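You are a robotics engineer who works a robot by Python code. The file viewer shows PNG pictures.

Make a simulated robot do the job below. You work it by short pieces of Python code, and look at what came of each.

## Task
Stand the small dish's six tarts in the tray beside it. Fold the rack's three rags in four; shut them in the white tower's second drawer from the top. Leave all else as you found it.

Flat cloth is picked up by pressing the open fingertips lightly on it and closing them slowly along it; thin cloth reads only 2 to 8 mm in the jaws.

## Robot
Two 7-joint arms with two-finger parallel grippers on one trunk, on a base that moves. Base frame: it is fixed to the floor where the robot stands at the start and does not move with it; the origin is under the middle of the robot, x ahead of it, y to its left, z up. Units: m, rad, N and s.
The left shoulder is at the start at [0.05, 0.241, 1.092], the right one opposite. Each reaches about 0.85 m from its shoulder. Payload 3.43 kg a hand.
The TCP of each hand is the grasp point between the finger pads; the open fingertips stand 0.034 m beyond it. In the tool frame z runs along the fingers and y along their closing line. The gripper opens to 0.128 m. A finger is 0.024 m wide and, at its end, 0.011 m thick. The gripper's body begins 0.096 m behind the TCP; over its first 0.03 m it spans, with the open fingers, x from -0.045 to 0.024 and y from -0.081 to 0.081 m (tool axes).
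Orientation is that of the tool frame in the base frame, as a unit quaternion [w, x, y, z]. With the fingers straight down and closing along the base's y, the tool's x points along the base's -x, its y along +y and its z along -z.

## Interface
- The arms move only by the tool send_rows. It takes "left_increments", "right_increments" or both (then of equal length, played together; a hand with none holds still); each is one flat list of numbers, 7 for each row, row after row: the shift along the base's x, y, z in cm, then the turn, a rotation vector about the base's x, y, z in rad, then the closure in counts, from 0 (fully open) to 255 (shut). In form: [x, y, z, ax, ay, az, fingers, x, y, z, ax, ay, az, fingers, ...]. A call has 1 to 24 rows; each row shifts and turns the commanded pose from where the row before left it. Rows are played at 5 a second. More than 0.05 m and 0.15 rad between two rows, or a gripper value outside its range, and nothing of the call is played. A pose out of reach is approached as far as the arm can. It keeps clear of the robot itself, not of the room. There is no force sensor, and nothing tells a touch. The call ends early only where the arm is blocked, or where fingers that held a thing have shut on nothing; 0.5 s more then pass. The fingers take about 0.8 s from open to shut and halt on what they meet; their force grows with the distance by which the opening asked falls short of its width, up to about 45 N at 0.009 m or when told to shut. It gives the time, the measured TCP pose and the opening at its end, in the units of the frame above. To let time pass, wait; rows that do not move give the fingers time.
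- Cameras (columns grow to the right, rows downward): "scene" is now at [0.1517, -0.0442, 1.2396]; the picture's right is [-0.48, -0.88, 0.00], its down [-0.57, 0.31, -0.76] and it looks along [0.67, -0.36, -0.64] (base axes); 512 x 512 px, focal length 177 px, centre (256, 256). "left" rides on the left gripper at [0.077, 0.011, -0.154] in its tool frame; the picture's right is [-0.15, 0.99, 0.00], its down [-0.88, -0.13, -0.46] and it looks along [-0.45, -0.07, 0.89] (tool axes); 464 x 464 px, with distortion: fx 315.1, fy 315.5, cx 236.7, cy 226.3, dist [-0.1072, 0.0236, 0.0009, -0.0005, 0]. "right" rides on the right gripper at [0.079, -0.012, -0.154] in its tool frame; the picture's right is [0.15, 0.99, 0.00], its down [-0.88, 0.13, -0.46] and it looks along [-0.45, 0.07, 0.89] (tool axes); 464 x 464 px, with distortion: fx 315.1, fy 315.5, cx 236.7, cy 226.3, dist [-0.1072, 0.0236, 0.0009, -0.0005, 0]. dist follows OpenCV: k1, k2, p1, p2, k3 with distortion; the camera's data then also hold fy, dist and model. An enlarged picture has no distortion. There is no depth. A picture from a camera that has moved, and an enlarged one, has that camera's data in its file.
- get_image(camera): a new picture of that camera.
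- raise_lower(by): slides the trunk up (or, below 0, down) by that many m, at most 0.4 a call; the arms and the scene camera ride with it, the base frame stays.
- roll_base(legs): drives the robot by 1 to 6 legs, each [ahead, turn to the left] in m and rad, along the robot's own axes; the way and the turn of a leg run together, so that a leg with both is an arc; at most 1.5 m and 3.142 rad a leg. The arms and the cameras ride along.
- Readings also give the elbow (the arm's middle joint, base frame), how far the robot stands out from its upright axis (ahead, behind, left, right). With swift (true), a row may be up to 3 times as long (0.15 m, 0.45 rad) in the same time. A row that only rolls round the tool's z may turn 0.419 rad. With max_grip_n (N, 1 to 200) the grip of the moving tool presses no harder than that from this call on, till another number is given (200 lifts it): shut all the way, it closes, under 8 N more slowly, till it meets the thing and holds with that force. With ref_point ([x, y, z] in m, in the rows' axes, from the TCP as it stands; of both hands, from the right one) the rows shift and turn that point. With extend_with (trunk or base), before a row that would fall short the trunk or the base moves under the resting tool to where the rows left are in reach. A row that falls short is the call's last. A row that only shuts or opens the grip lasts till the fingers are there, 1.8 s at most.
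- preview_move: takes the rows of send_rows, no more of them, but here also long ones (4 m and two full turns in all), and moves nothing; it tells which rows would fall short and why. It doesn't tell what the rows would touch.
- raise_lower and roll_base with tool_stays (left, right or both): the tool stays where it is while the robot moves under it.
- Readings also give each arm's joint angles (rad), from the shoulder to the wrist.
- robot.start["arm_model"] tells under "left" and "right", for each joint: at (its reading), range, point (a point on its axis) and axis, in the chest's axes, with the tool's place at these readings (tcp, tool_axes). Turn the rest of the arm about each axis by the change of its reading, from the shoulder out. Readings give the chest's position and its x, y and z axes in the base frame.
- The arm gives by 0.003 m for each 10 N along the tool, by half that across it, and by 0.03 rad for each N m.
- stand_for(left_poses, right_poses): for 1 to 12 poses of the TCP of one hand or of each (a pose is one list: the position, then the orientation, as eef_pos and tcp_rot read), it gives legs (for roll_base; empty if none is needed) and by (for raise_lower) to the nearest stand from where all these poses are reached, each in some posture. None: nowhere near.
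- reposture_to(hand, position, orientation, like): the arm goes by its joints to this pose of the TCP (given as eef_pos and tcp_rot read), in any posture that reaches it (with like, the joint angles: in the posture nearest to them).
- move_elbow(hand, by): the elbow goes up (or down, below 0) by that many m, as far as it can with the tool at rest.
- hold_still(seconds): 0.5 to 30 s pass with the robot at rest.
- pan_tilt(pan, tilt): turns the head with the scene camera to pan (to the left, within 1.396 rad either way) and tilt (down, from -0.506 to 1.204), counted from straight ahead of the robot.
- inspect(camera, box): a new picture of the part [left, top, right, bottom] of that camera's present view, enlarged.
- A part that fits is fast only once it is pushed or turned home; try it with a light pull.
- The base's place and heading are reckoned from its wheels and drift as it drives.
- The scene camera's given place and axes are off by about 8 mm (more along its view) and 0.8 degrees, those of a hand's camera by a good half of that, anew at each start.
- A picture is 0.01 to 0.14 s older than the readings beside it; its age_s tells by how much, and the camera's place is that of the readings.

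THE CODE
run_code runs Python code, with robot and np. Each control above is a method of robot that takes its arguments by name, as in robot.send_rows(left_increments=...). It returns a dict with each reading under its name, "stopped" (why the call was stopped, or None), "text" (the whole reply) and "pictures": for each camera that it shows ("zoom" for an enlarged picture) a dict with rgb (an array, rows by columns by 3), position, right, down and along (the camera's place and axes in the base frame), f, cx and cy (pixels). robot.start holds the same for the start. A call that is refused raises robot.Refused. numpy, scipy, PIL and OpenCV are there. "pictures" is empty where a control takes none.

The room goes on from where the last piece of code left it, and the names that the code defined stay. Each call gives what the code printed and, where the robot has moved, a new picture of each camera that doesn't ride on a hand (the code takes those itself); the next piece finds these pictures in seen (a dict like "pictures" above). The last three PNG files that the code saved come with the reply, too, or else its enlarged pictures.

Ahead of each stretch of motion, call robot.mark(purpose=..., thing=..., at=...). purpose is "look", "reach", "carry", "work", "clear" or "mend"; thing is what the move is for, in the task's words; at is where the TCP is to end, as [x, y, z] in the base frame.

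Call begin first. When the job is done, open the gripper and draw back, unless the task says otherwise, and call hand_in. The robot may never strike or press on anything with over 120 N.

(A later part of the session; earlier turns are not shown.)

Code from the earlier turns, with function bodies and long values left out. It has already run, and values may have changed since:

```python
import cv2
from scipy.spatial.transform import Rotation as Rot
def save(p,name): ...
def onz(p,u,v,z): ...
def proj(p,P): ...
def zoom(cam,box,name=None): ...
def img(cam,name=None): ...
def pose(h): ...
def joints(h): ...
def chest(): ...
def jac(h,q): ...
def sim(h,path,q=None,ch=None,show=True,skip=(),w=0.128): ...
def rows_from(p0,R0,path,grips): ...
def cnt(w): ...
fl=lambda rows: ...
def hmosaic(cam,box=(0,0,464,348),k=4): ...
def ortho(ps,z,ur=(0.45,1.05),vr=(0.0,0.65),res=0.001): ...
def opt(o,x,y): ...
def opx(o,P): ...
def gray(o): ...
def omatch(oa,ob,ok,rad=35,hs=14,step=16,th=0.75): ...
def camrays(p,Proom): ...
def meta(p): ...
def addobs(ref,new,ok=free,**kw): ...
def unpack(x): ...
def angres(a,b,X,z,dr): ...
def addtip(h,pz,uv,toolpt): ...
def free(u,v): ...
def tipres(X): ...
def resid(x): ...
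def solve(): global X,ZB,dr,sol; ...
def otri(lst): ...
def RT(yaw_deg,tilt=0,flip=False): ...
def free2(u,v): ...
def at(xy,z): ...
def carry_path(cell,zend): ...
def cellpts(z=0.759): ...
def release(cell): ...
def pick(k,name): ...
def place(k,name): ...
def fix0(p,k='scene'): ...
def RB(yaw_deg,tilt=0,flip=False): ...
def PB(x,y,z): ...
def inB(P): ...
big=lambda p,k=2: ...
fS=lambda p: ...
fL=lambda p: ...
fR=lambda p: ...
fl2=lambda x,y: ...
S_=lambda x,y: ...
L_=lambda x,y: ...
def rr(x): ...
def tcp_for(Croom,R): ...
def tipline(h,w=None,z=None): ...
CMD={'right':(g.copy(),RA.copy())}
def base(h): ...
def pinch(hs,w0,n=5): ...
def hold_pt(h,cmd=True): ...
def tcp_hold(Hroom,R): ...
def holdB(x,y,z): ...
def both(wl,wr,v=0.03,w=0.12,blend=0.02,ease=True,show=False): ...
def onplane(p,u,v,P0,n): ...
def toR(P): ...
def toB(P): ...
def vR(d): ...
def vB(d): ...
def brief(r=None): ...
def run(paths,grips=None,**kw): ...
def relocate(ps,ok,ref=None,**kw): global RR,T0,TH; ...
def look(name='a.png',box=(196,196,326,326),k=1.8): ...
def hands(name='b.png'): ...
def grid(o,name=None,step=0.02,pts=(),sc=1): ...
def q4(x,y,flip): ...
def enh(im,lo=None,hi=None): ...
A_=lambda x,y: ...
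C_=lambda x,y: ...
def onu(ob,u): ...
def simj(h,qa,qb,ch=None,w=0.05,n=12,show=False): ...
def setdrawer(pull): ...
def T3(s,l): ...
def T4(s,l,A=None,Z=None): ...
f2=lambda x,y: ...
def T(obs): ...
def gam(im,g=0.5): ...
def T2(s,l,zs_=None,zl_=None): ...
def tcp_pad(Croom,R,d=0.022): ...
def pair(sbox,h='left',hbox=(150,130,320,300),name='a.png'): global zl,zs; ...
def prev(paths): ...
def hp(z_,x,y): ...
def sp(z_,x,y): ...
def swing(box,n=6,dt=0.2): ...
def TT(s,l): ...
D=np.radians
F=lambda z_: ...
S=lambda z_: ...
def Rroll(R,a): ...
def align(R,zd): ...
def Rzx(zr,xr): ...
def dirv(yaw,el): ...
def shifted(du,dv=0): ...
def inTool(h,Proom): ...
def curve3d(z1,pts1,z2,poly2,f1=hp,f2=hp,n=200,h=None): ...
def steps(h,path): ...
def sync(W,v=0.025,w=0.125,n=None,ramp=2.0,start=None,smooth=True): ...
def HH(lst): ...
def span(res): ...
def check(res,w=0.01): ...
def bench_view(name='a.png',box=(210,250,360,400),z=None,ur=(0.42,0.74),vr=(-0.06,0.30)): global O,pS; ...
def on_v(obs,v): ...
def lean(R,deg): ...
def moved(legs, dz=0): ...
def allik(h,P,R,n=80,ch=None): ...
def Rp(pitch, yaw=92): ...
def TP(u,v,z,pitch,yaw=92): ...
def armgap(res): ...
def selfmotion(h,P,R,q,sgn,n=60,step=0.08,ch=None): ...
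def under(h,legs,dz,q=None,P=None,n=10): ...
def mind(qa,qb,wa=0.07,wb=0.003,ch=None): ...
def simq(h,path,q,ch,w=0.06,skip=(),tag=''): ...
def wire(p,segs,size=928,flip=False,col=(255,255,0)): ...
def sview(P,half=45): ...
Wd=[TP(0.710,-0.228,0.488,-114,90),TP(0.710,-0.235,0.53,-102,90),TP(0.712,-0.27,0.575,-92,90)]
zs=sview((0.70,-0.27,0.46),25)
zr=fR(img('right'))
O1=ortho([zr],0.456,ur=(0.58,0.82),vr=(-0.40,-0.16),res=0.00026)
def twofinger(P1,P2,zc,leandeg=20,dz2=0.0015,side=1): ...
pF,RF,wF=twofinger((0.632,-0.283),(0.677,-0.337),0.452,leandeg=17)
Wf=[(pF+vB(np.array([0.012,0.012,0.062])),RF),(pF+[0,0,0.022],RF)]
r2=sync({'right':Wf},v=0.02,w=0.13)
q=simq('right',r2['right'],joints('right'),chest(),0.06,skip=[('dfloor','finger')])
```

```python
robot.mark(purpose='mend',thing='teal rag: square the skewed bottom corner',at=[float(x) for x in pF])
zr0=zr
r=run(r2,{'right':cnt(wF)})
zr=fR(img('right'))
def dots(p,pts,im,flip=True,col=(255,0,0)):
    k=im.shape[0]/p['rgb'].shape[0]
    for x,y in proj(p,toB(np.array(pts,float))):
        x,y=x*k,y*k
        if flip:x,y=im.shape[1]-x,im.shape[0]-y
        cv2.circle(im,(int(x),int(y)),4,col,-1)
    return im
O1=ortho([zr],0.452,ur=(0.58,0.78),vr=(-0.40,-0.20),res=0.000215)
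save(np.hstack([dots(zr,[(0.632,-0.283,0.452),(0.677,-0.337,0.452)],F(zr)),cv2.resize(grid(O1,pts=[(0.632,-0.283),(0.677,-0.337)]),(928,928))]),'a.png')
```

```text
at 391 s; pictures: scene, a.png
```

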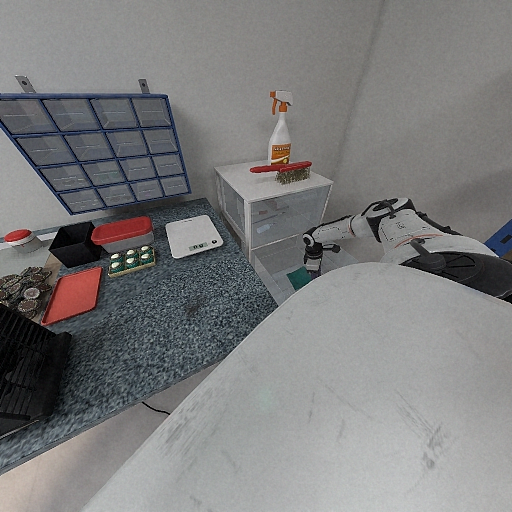

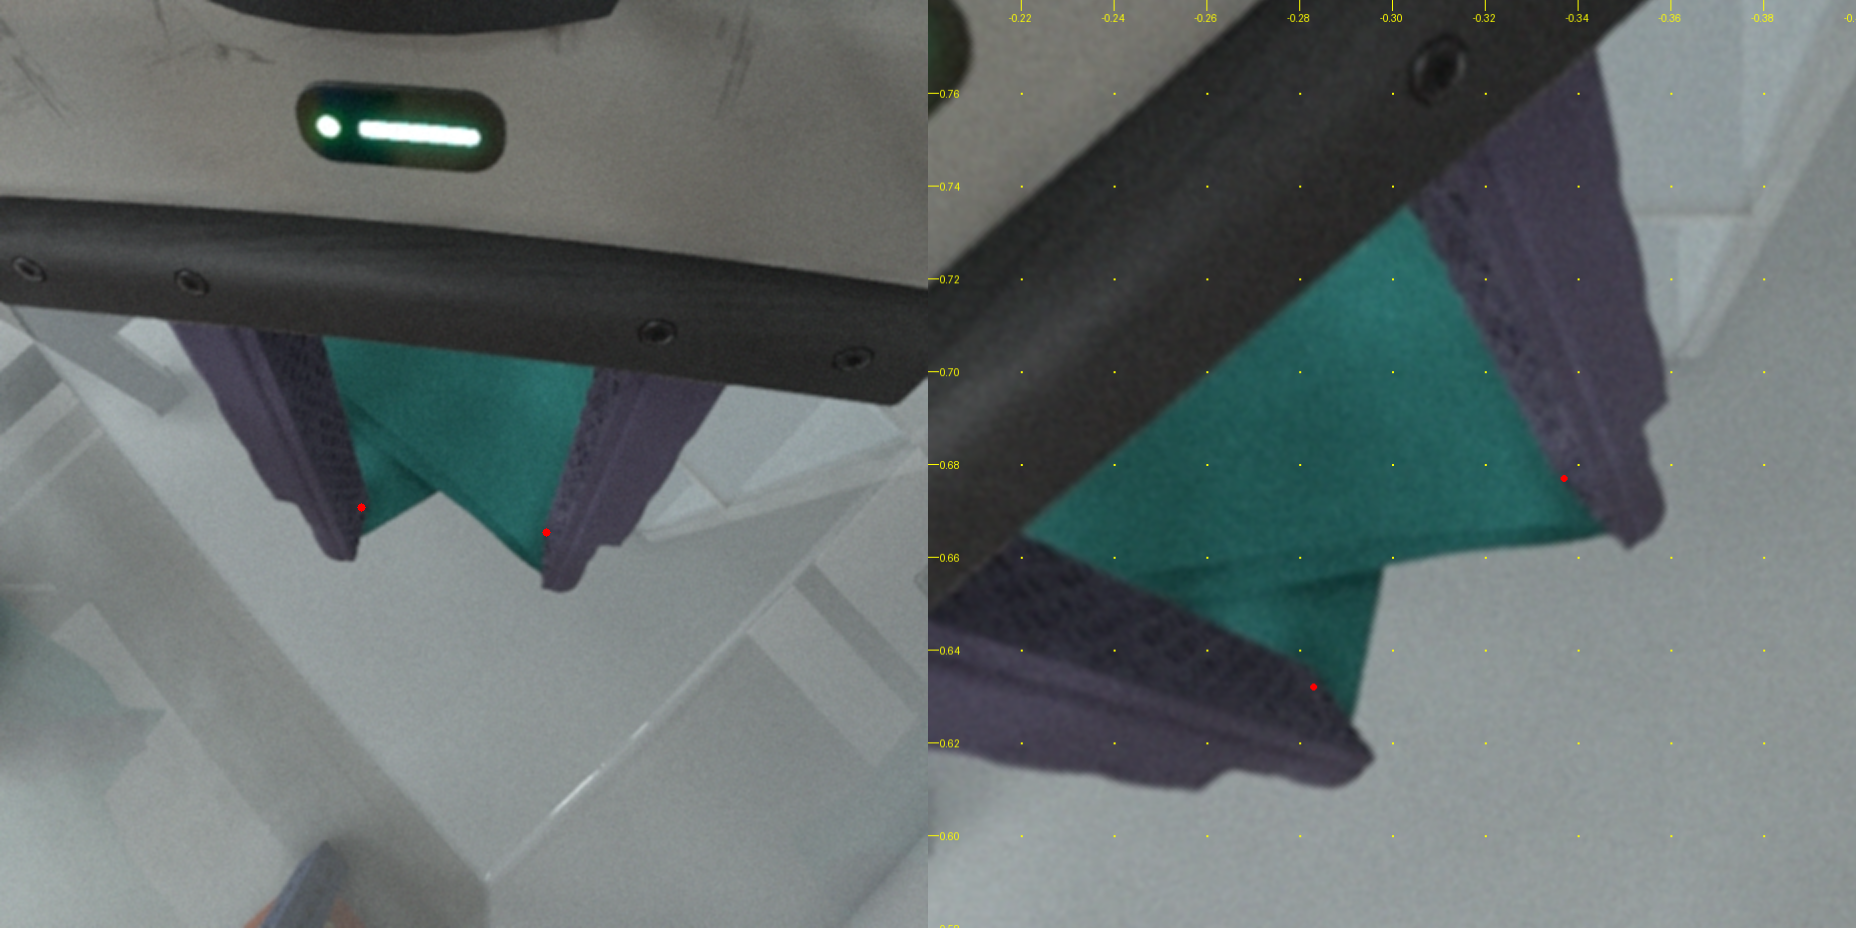

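```python
def rp(p,uv,z):
    x,y=proj(p,toB([*uv,z]))[0];return (p,x,y)
print(T([rp(zr0,(0.6572,-0.298),0.456),rp(zr,(0.6582,-0.2982),0.452)]))
r=run({'right':[(pF+[0,0,0.008],RF),(pF+[0,0,0.001],RF),(pF+[0,0,-0.0025],RF)]})
print((vR(pose('right')[0]-CMD['right'][0])*1000).round(2),r['right_width'])
zr=fR(zoom('right',(130,110,330,310)));save(F(zr),'a.png')
```

```text
(array([ 0.658, -0.298,  0.452]), array([0.0004, 0.0004]))
right off by mm [ 0.8 -1.2  1.9]
[ 0.77 -1.17  1.86] 0.0602
at 392 s; pictures: scene, a.png
```

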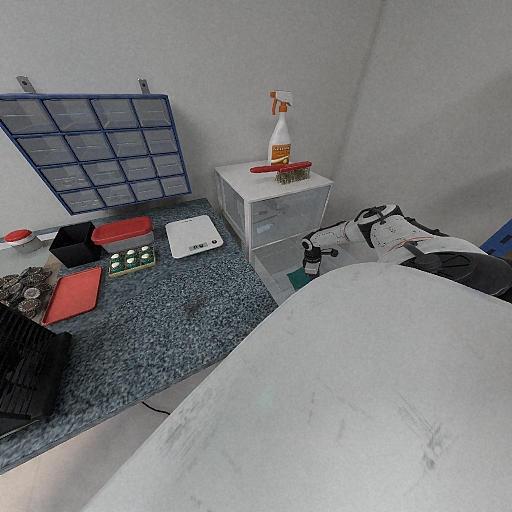

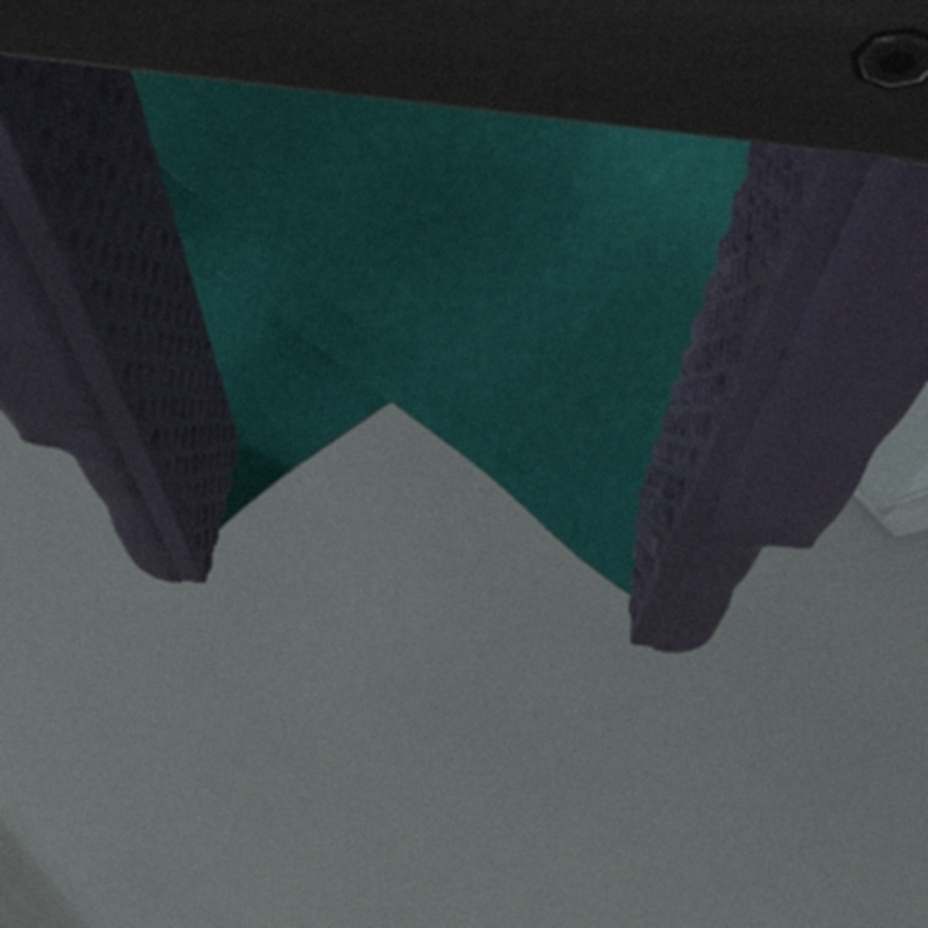

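```python
r=run({'right':[base('right')]*3},{'right':[cnt(0.051),cnt(0.042),cnt(0.033)]},max_grip_n=20)
print((vR(pose('right')[0]-CMD['right'][0])*1000).round(2),r['right_width'])
zr=fR(zoom('right',(130,110,330,310)));zs=sview((0.70,-0.27,0.46),25);save(np.hstack([S(zs),F(zr)]),'a.png')
```

```text
right off by mm [ 1.2 -1.2  1.8]
[ 1.21 -1.23  1.76] 0.0311
at 394 s; pictures: scene, a.png
```

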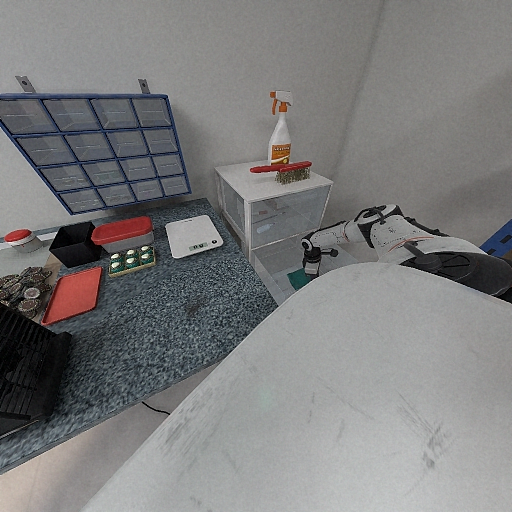

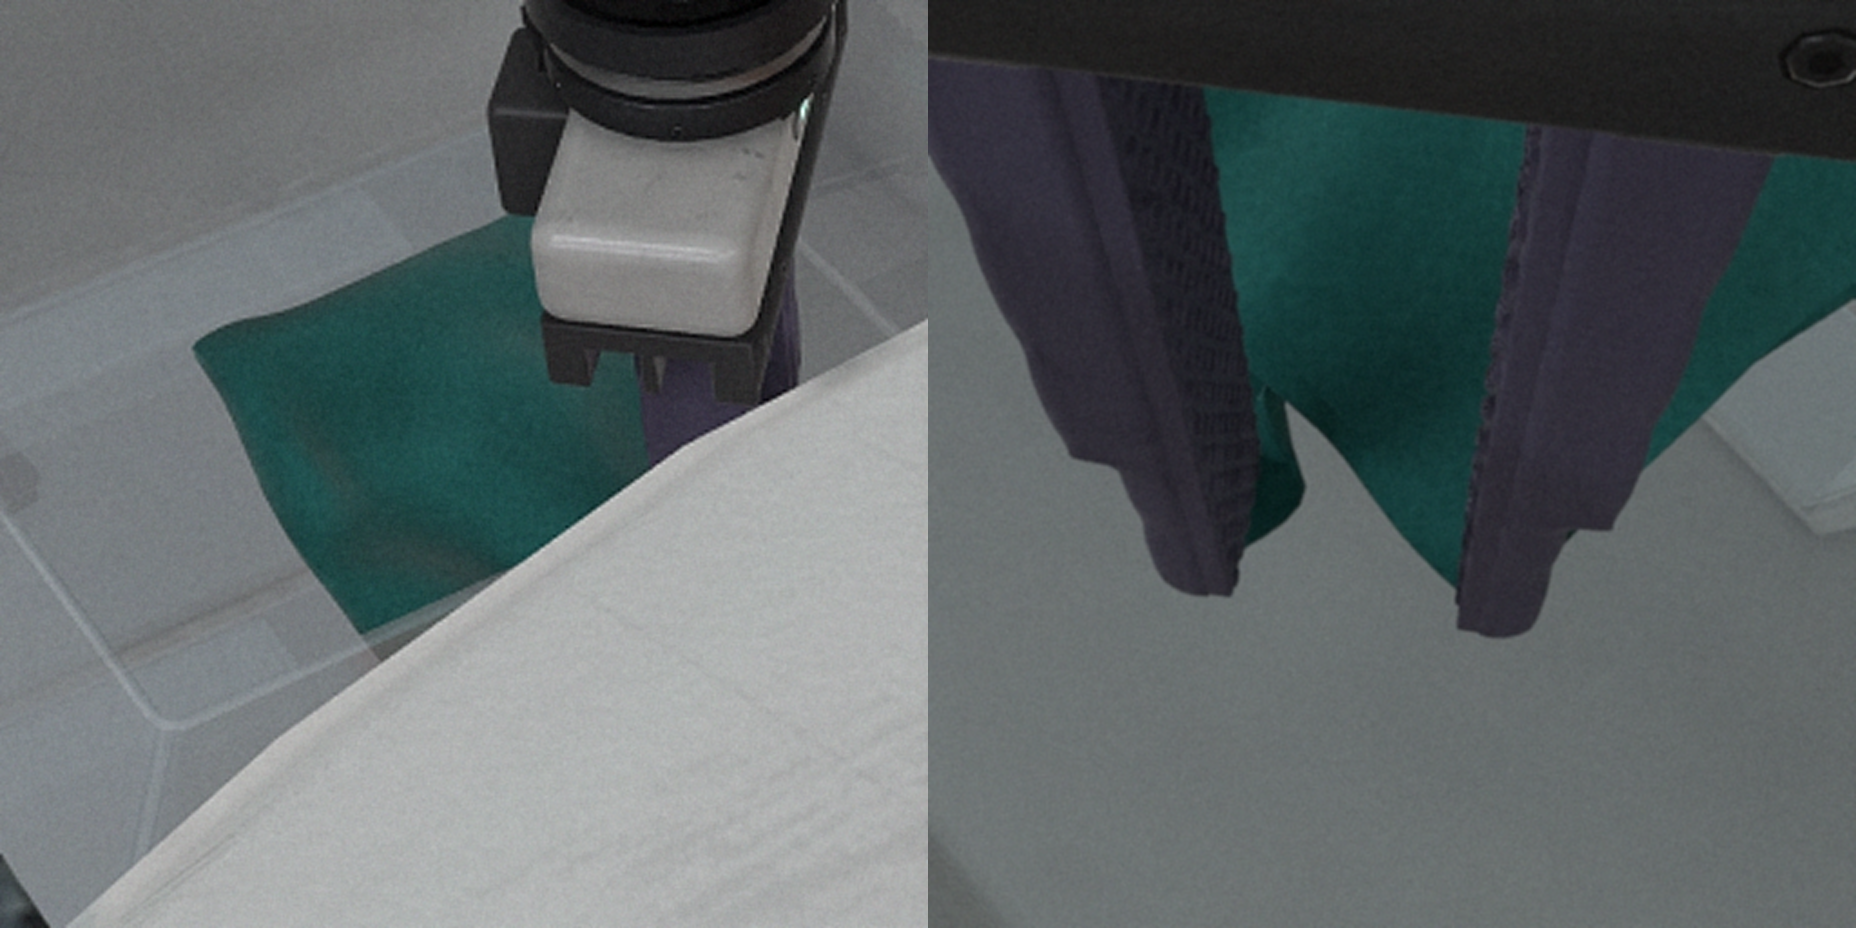

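```python
r=run({'right':[base('right')]*3},{'right':[cnt(0.022),cnt(0.013),255]},max_grip_n=20)
print((vR(pose('right')[0]-CMD['right'][0])*1000).round(2),r['right_width'])
zr=fR(zoom('right',(160,130,320,290)));zs=sview((0.70,-0.27,0.46),25);save(np.hstack([S(zs),F(zr)]),'a.png')
```

```text
right off by mm [ 1.7 -1.5  2. ]
[ 1.72 -1.48  1.96] 0.0024
at 397 s; pictures: scene, a.png
```

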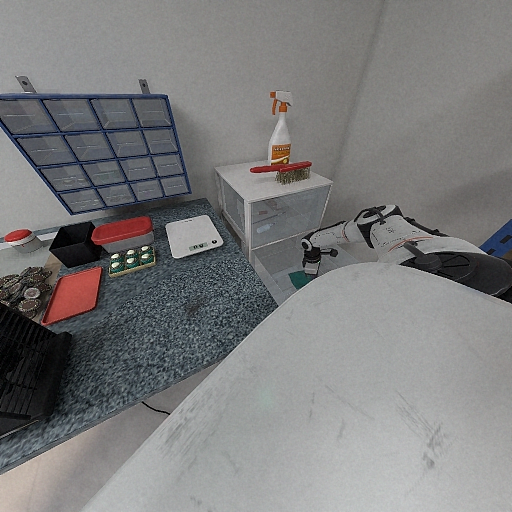

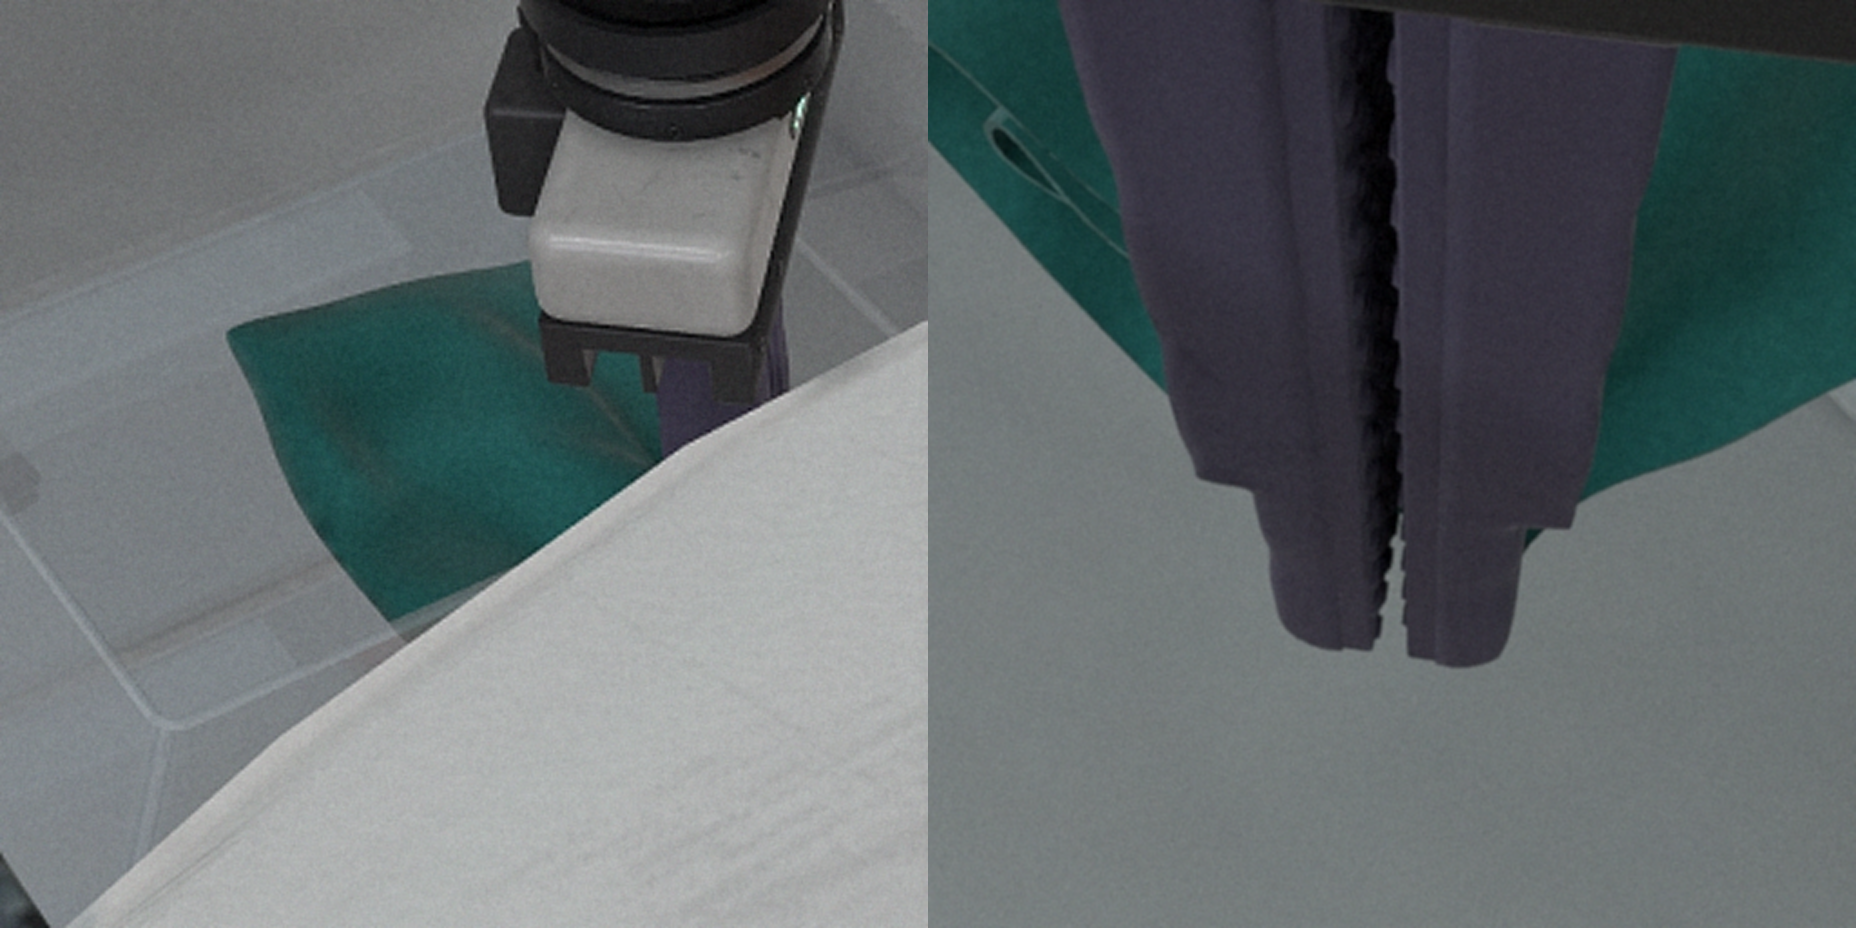

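```python
r=run({'right':[(pF+[0,0,0.006],RF),(pF+[0,0,0.017],RF),(pF+[0,0,0.030],RF)]})
print(r['right_width'])
zr=fR(zoom('right',(100,60,360,320)));zs=sview((0.70,-0.28,0.47),25);save(np.hstack([S(zs),F(zr)]),'a.png')
```

```text
right off by mm [ 1.4 -0.5 -1. ]
0.002
at 398 s; pictures: scene, a.png
```

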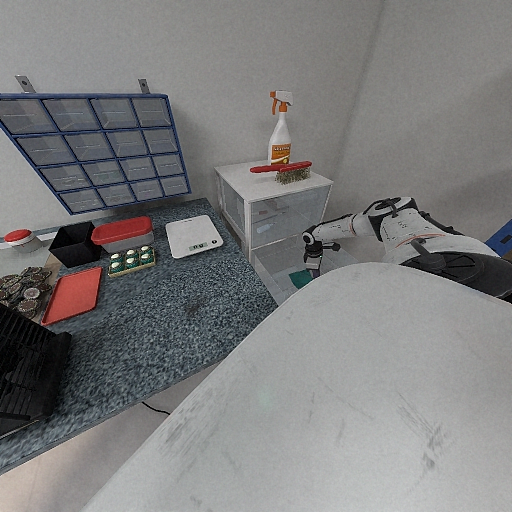

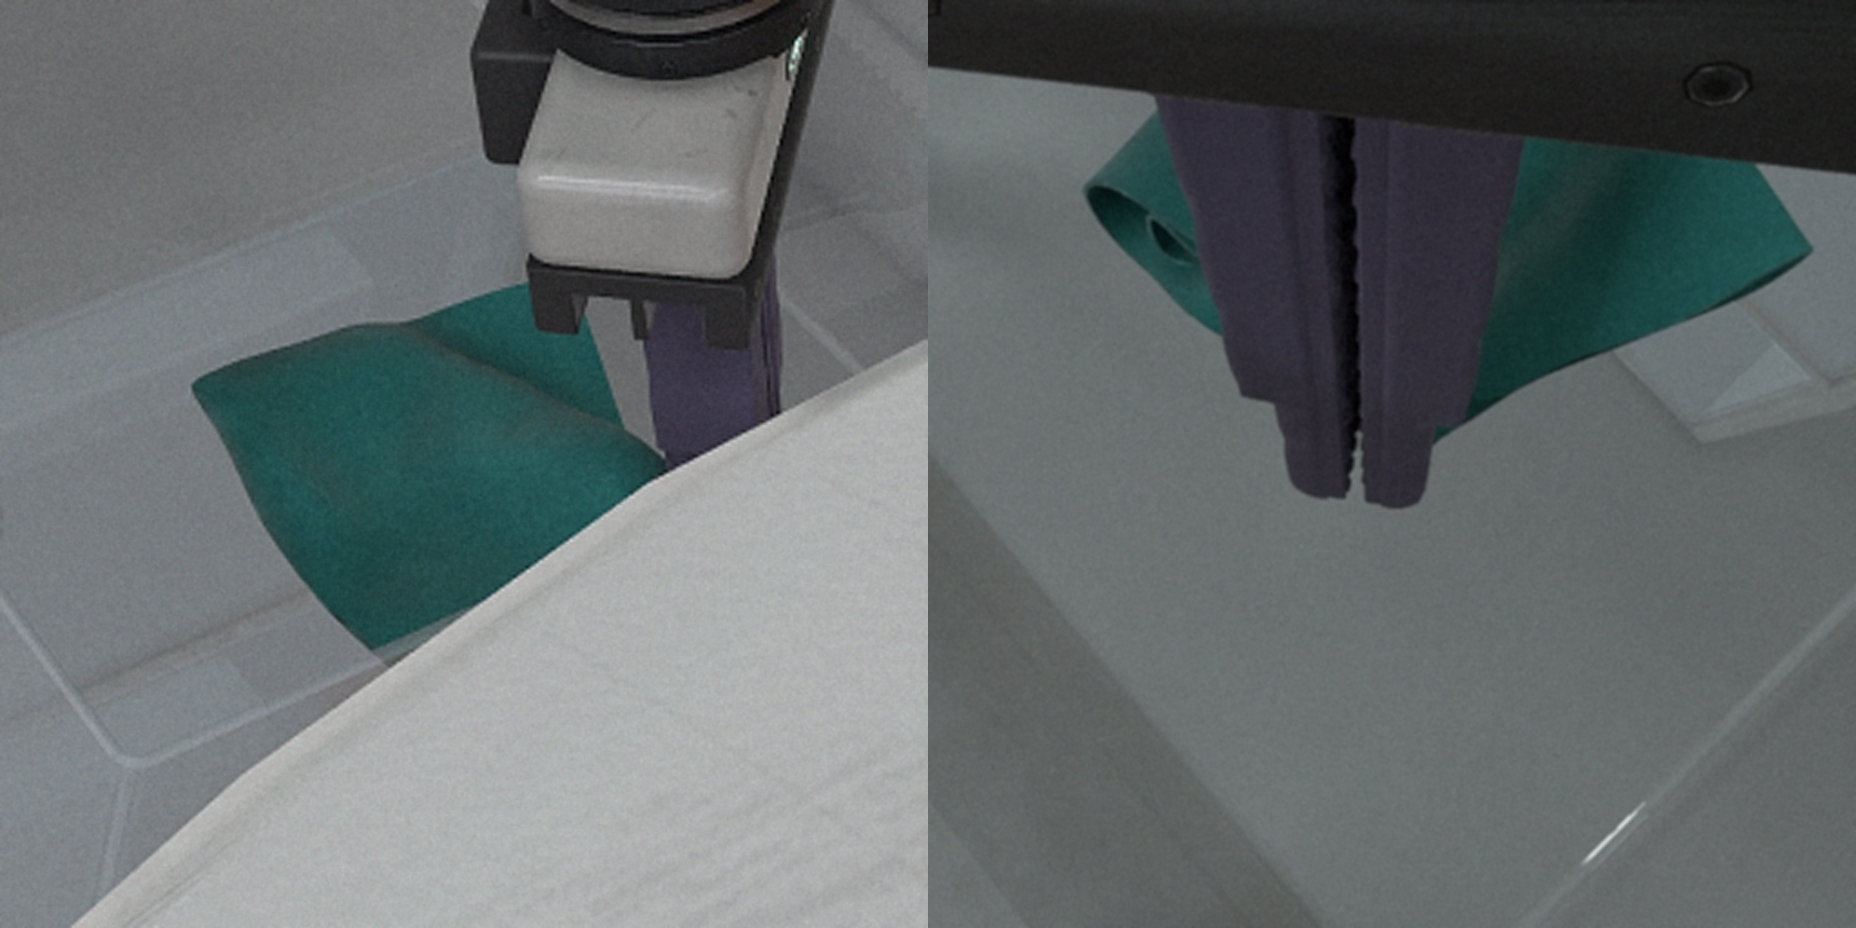

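```python
def cpose(C,leandeg,yawd=-50):
    d=np.array([np.cos(D(yawd)),np.sin(D(yawd))])
    p,R,_=twofinger(np.array(C[:2])-0.02*d,np.array(C[:2])+0.02*d,C[2],leandeg,dz2=0);return p,R
Wu=[cpose((0.664,-0.306,0.51),11),cpose((0.678,-0.300,0.54),-3)]
r2=sync({'right':Wu},v=0.012,w=0.07);simq('right',r2['right'],joints('right'),chest(),0.003,skip=[('dfloor','finger')]);print(len(r2['right']))
```

```text
right err 0.0 q [ 0.83  1.58 -1.55  1.28  1.88 -0.84 -0.76] elb [ 0.43 -0.29  1.  ] [('dfront', 'r.body', 0.024), ('dright', 'r.body', 0.029), ('dhandle', 'r.body', 0.035), ('dfront', 'r.cam', 0.044)]
7
at 398 s; pictures: none, as the robot has not moved
```

```python
r=run(r2);print(r['right_width'])
zr=fR(zoom('right',(110,80,350,320)));zs=sview((0.70,-0.28,0.49),25);save(np.hstack([S(zs),F(zr)]),'a.png')
```

```text
0.002
at 400 s; pictures: scene, a.png
```

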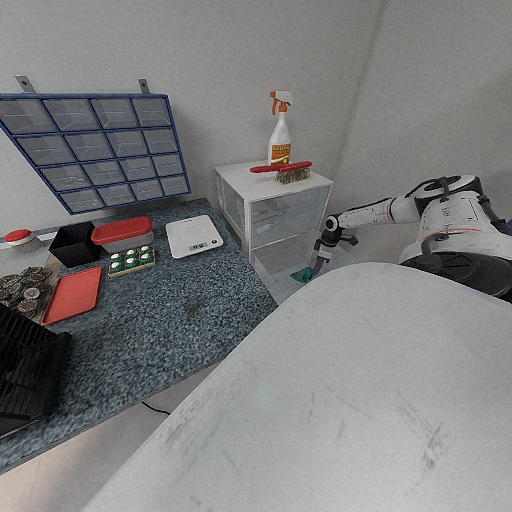

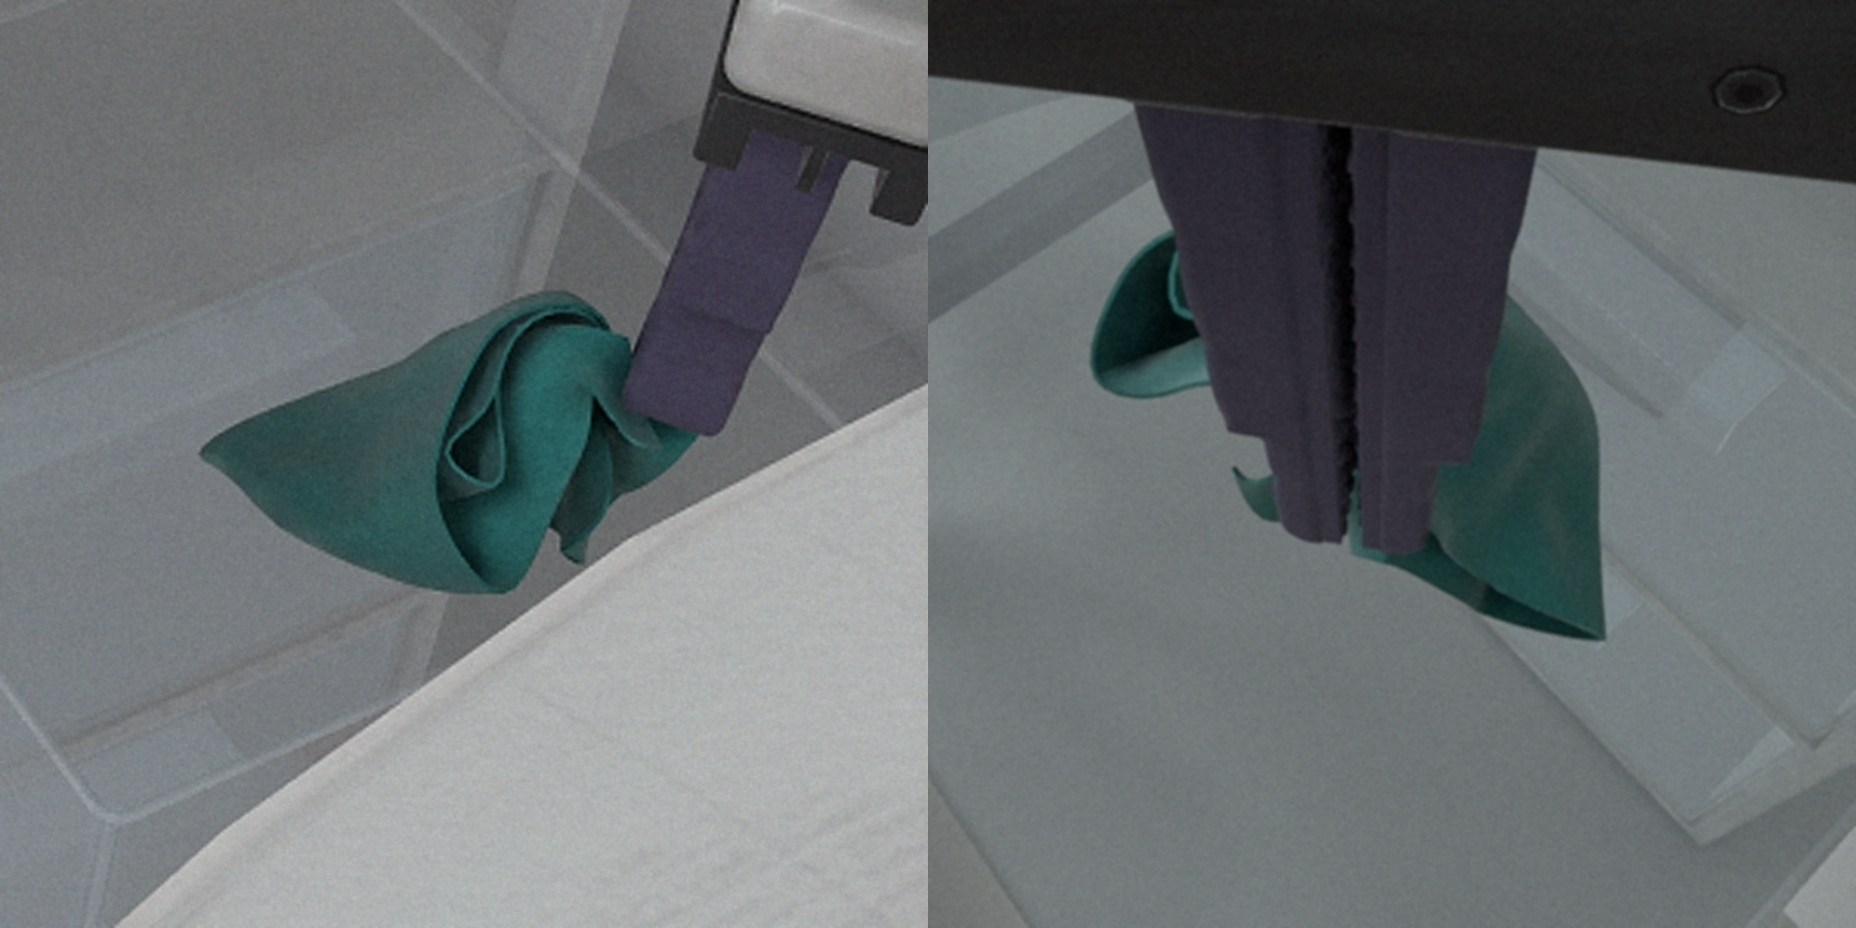

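```python
for nm,s,h in [('A1',(552,530),(1235,468)),('A2',(582,562),(1235,468)),('A3',(582,562),(1265,518)),('C',(500,592),(1105,385)),('inner',(485,490),(1180,310)),('D',(650,447),(1352,552)),('E',(695,437),(1605,638))]:
    print(nm,T([sp(zs,*s),hp(zr,h[0]-928,h[1])]))
print('closed corner',toR(onz(*sp(zs,201,453),0.456)).round(3),'B',toR(onz(*hp(zr,1605-928,638),0.456)).round(3),toR(onz(*hp(zr,1605-928,638),0.48)).round(3))
z3=sview((0.69,-0.28,0.50),13);z2=fR(zoom('right',(150,130,290,270)))
def br(im,g=1.9): return np.clip(im.astype(float)*g,0,255).astype(np.uint8)
save(br(np.hstack([S(z3),F(z2)])),'a.png')
```

```text
A1 (array([ 0.666, -0.276,  0.506]), array([0.003, 0.003]))
A2 (array([ 0.661, -0.277,  0.504]), array([0.0023, 0.0023]))
A3 (array([ 0.664, -0.285,  0.493]), array([0.0007, 0.0007]))
C (array([ 0.654, -0.246,  0.514]), array([0.0011, 0.0011]))
inner (array([ 0.672, -0.252,  0.53 ]), array([0.0007, 0.0007]))
D (array([ 0.67 , -0.309,  0.515]), array([0.0035, 0.0035]))
E (array([ 0.7  , -0.353,  0.476]), array([0.0052, 0.0052]))
closed corner [ 0.762 -0.242  0.456] B [ 0.712 -0.35   0.456] [ 0.704 -0.352  0.48 ]
at 400 s; pictures: a.png
```

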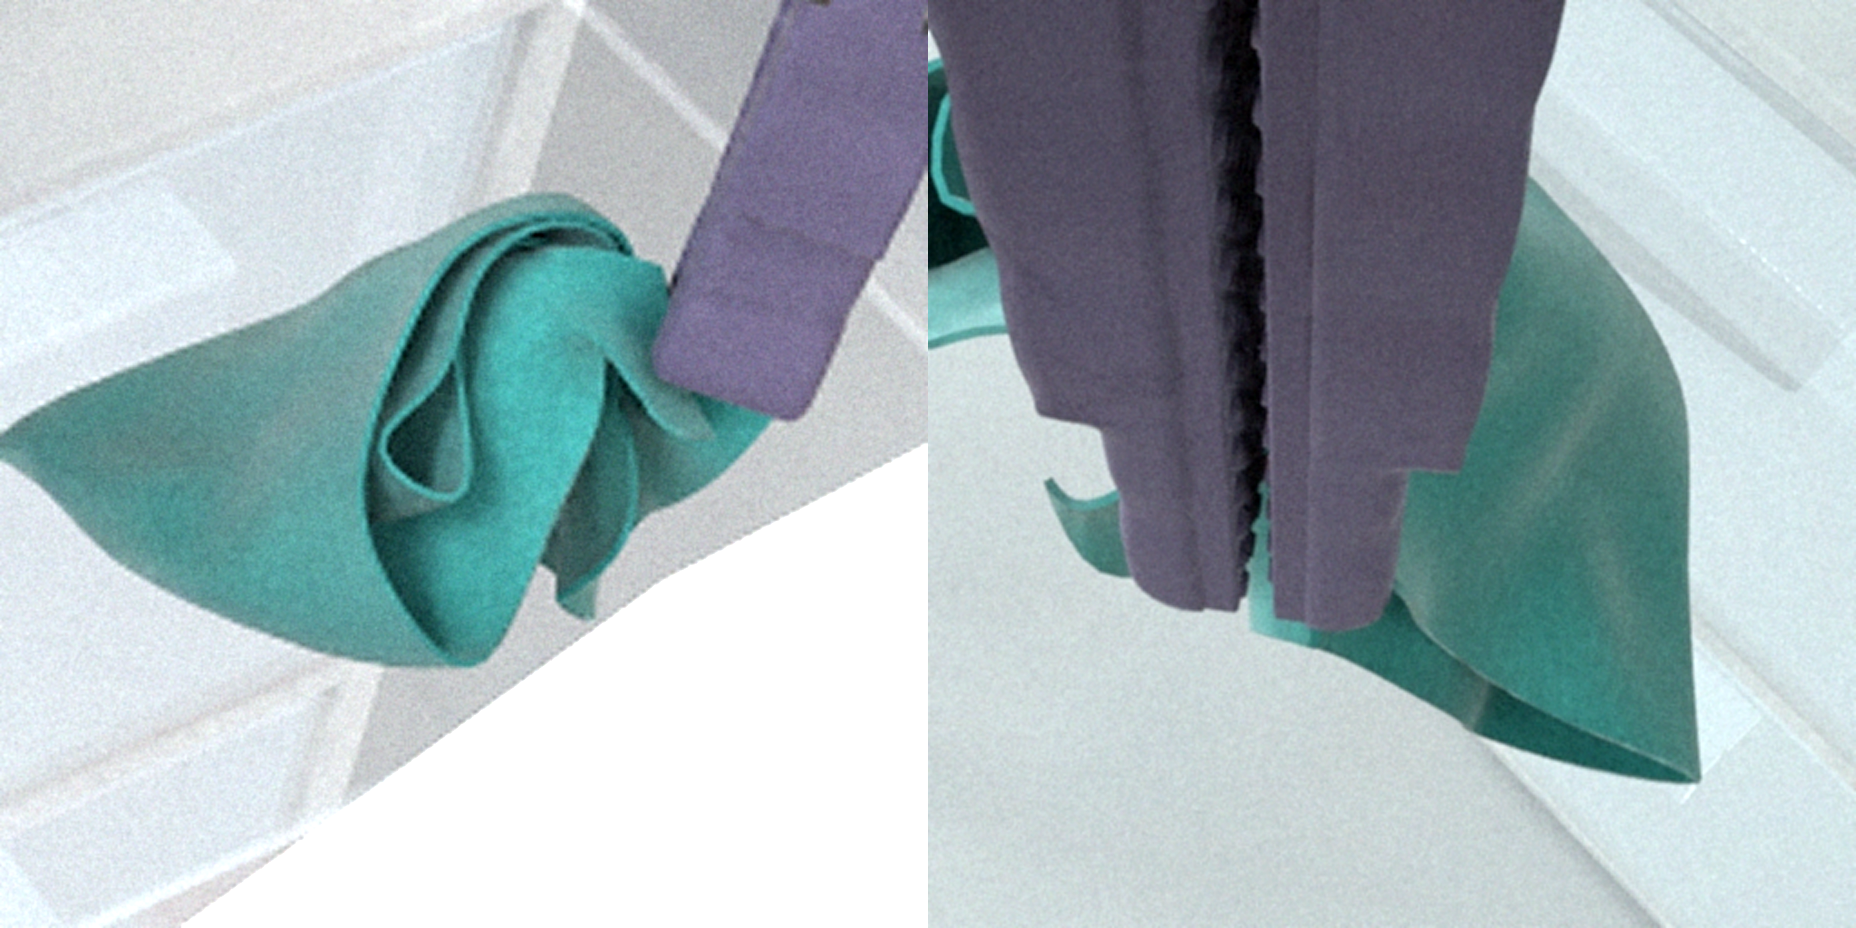

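```python
Wu=[cpose((0.660,-0.296,0.522),7),cpose((0.653,-0.288,0.495),12)]
r2=sync({'right':Wu},v=0.011,w=0.07);simq('right',r2['right'],joints('right'),chest(),0.003,skip=[('dfloor','finger')])
r=run(r2);print(r['right_width'])
zr=fR(zoom('right',(110,80,350,320)));zs=sview((0.70,-0.27,0.48),20);save(br(np.hstack([S(zs),F(zr)]),1.6),'a.png')
```

```text
right err 0.0 q [ 0.81  1.4  -1.55  1.22  1.6  -1.03 -0.5 ] elb [ 0.46 -0.27  0.96] [('dfront', 'r.body', 0.019), ('dhandle', 'r.body', 0.026), ('dright', 'r.body', 0.03), ('dfront', 'r.cam', 0.041)]
right off by mm [ 0.9 -0.9 -0.6]
0.002
at 402 s; pictures: scene, a.png
```

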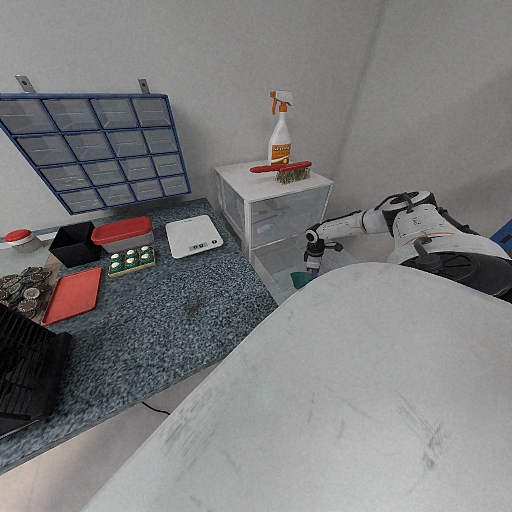

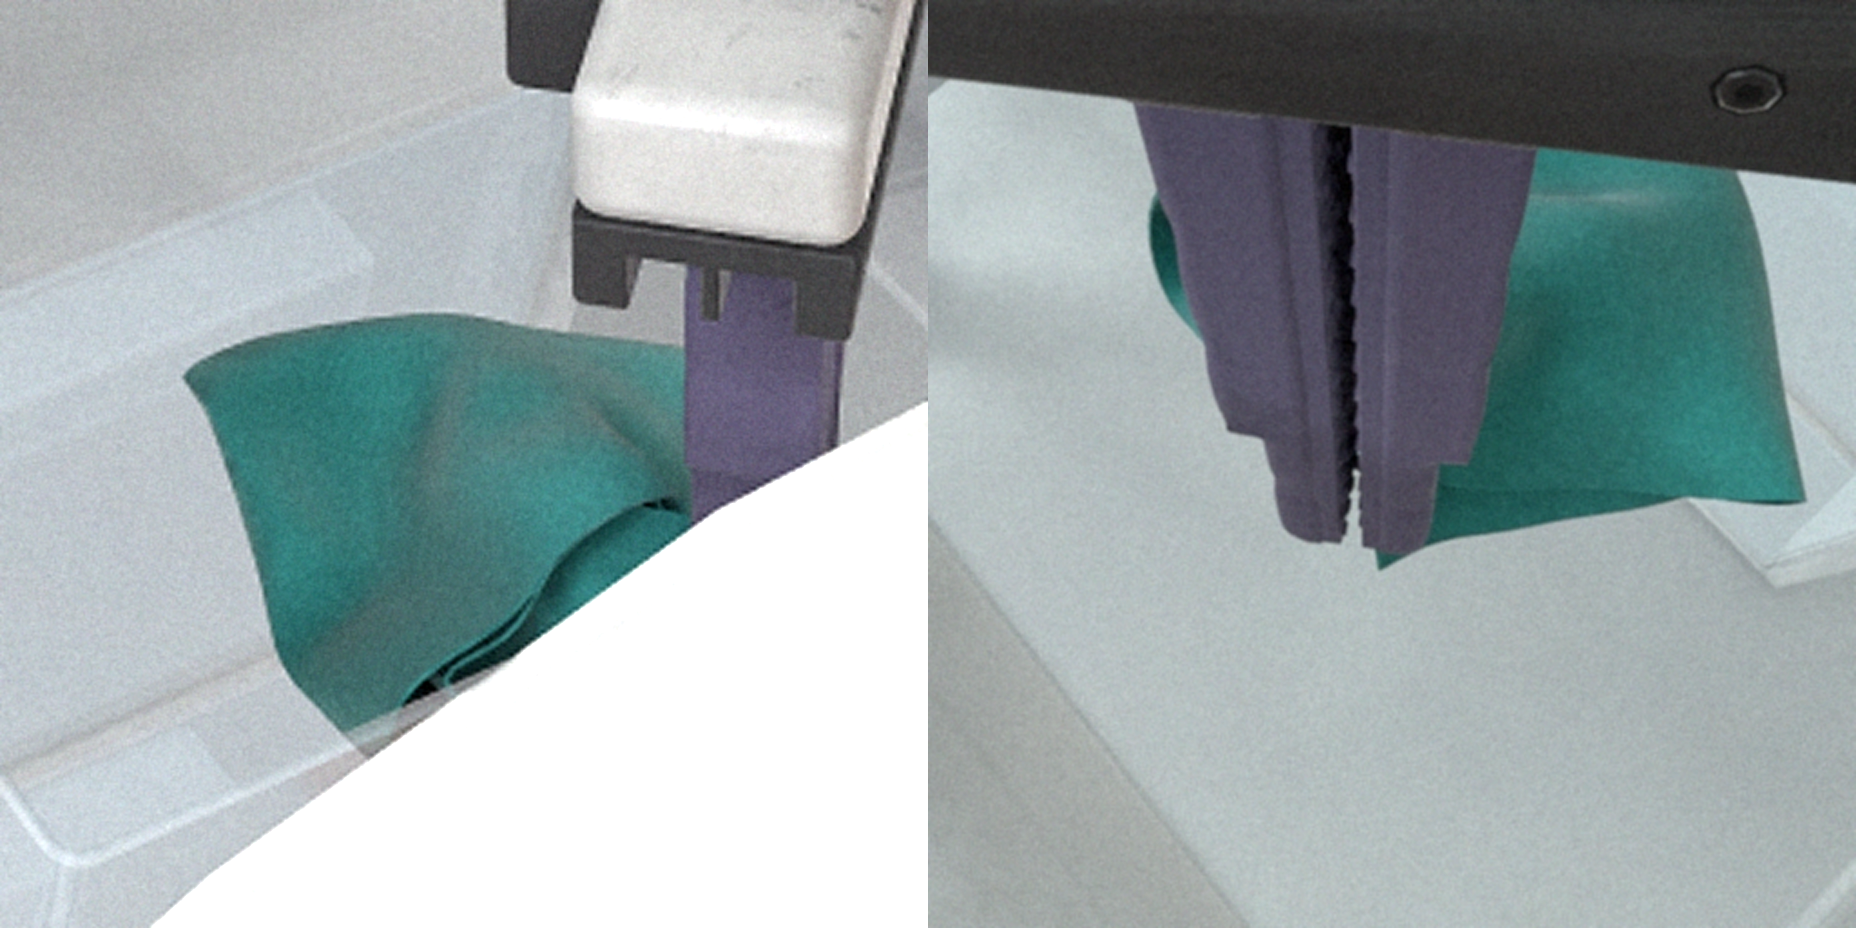

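```python
Wu=[cpose((0.653,-0.262,0.487),16),cpose((0.654,-0.243,0.468),17)]
r2=sync({'right':Wu},v=0.011,w=0.07);simq('right',r2['right'],joints('right'),chest(),0.003,skip=[('dfloor','finger')])
r=run(r2);print(r['right_width'])
zr=fR(zoom('right',(110,80,350,320)));zs=sview((0.70,-0.25,0.48),20);save(br(np.hstack([S(zs),F(zr)]),1.6),'a.png')
```

```text
right err 0.0 q [ 0.83  1.25 -1.56  1.19  1.49 -1.12 -0.34] elb [ 0.49 -0.24  0.93] [('dfront', 'r.body', 0.023), ('dhandle', 'r.body', 0.028), ('dfront', 'r.cam', 0.038), ('dhandle', 'r.cam', 0.048)]
0.002
at 403 s; pictures: scene, a.png
```

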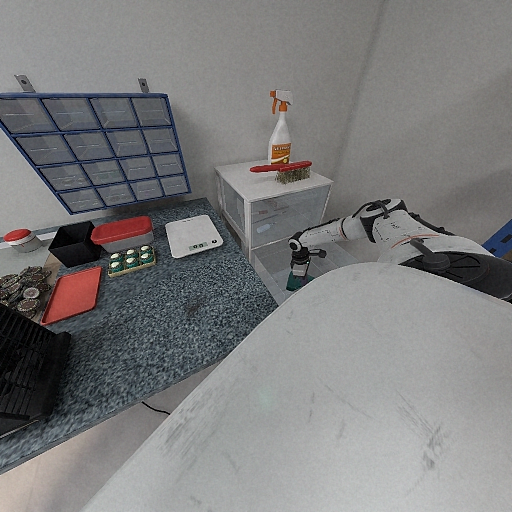

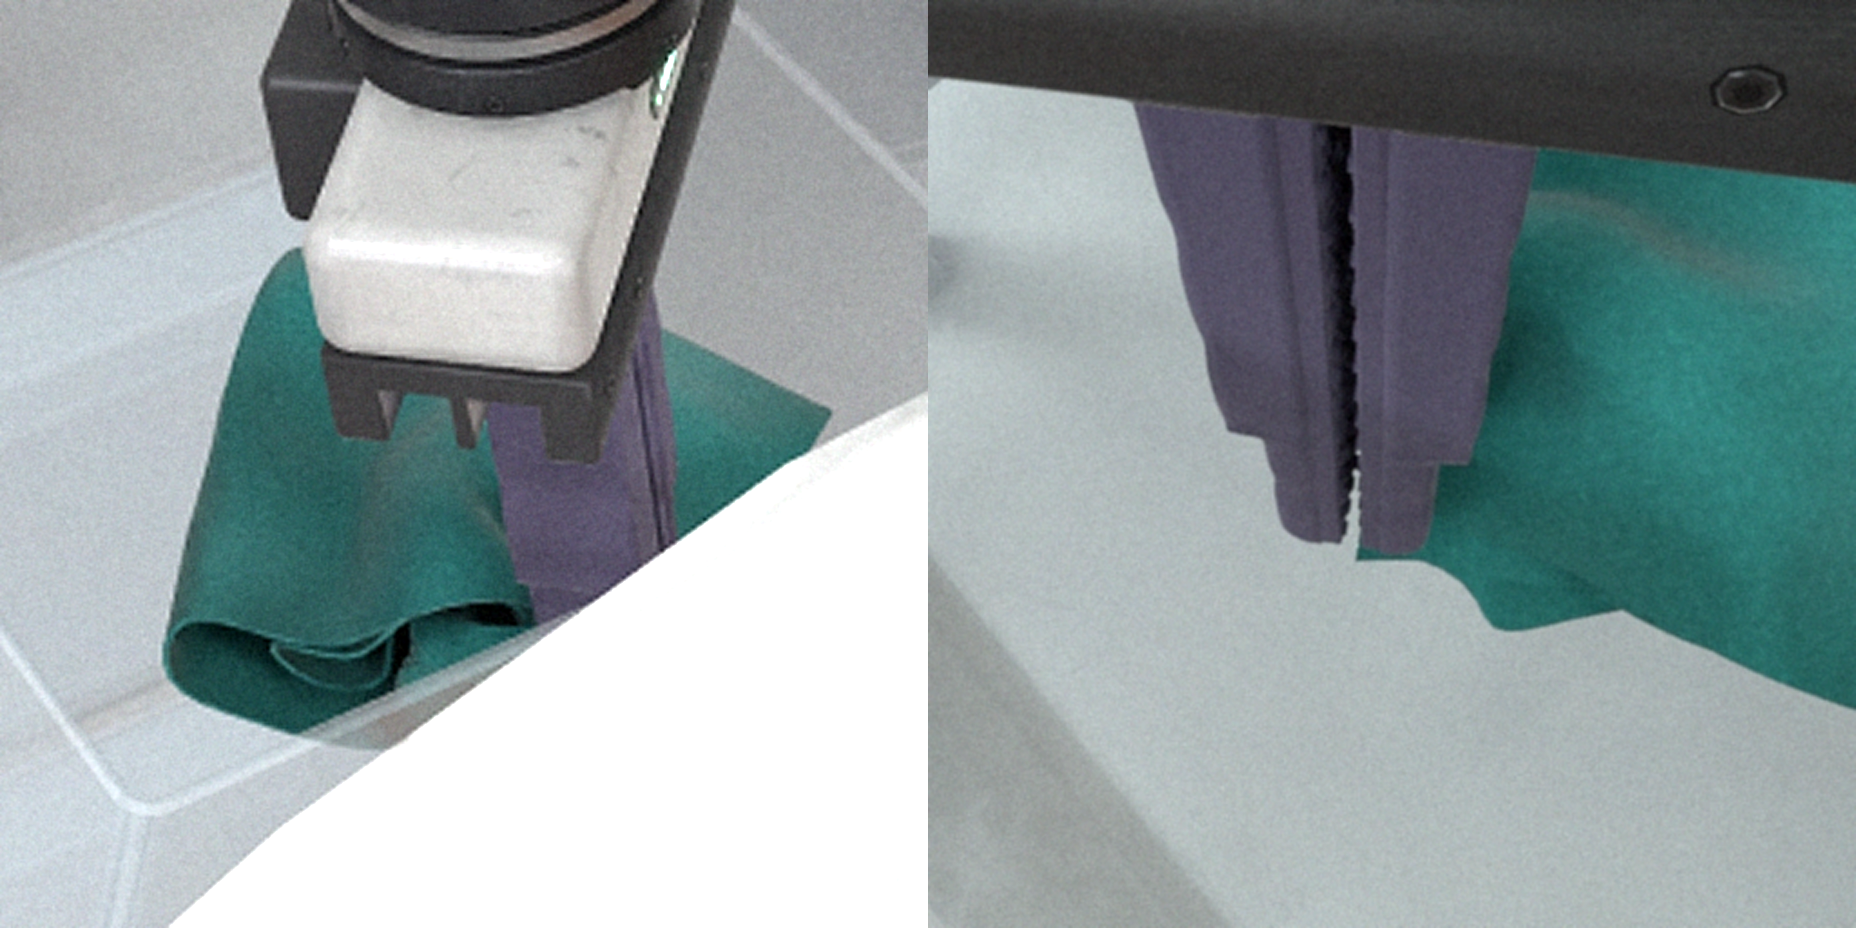

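```python
run({'right':[base('right')]},{'right':[cnt(0.016)]})
Wu=[cpose((0.648,-0.240,0.49),17),cpose((0.665,-0.235,0.54),9),TP(0.705,-0.22,0.60,-90,100)]
r2=sync({'right':Wu},v=0.02,w=0.13);simq('right',r2['right'],joints('right'),chest(),0.016,skip=[('dfloor','finger')])
r=run(r2);print(r['right_width'])
zr=fR(img('right'));zs=sview((0.70,-0.25,0.47),22)
O1=ortho([zr],0.456,ur=(0.58,0.82),vr=(-0.39,-0.15),res=0.00026)
save(br(np.hstack([S(zs),cv2.resize(grid(O1),(928,928))]),1.5),'a.png')
```

```text
right err 0.0 q [ 1.07  1.54 -1.49  1.49  1.59 -1.15  0.13] elb [ 0.44 -0.28  0.99] [('dfront', 'r.body', 0.025), ('dhandle', 'r.body', 0.03), ('dfront', 'r.cam', 0.038), ('tophandle', 'r.wrist', 0.04)]
0.0162
at 407 s; pictures: scene, a.png
```

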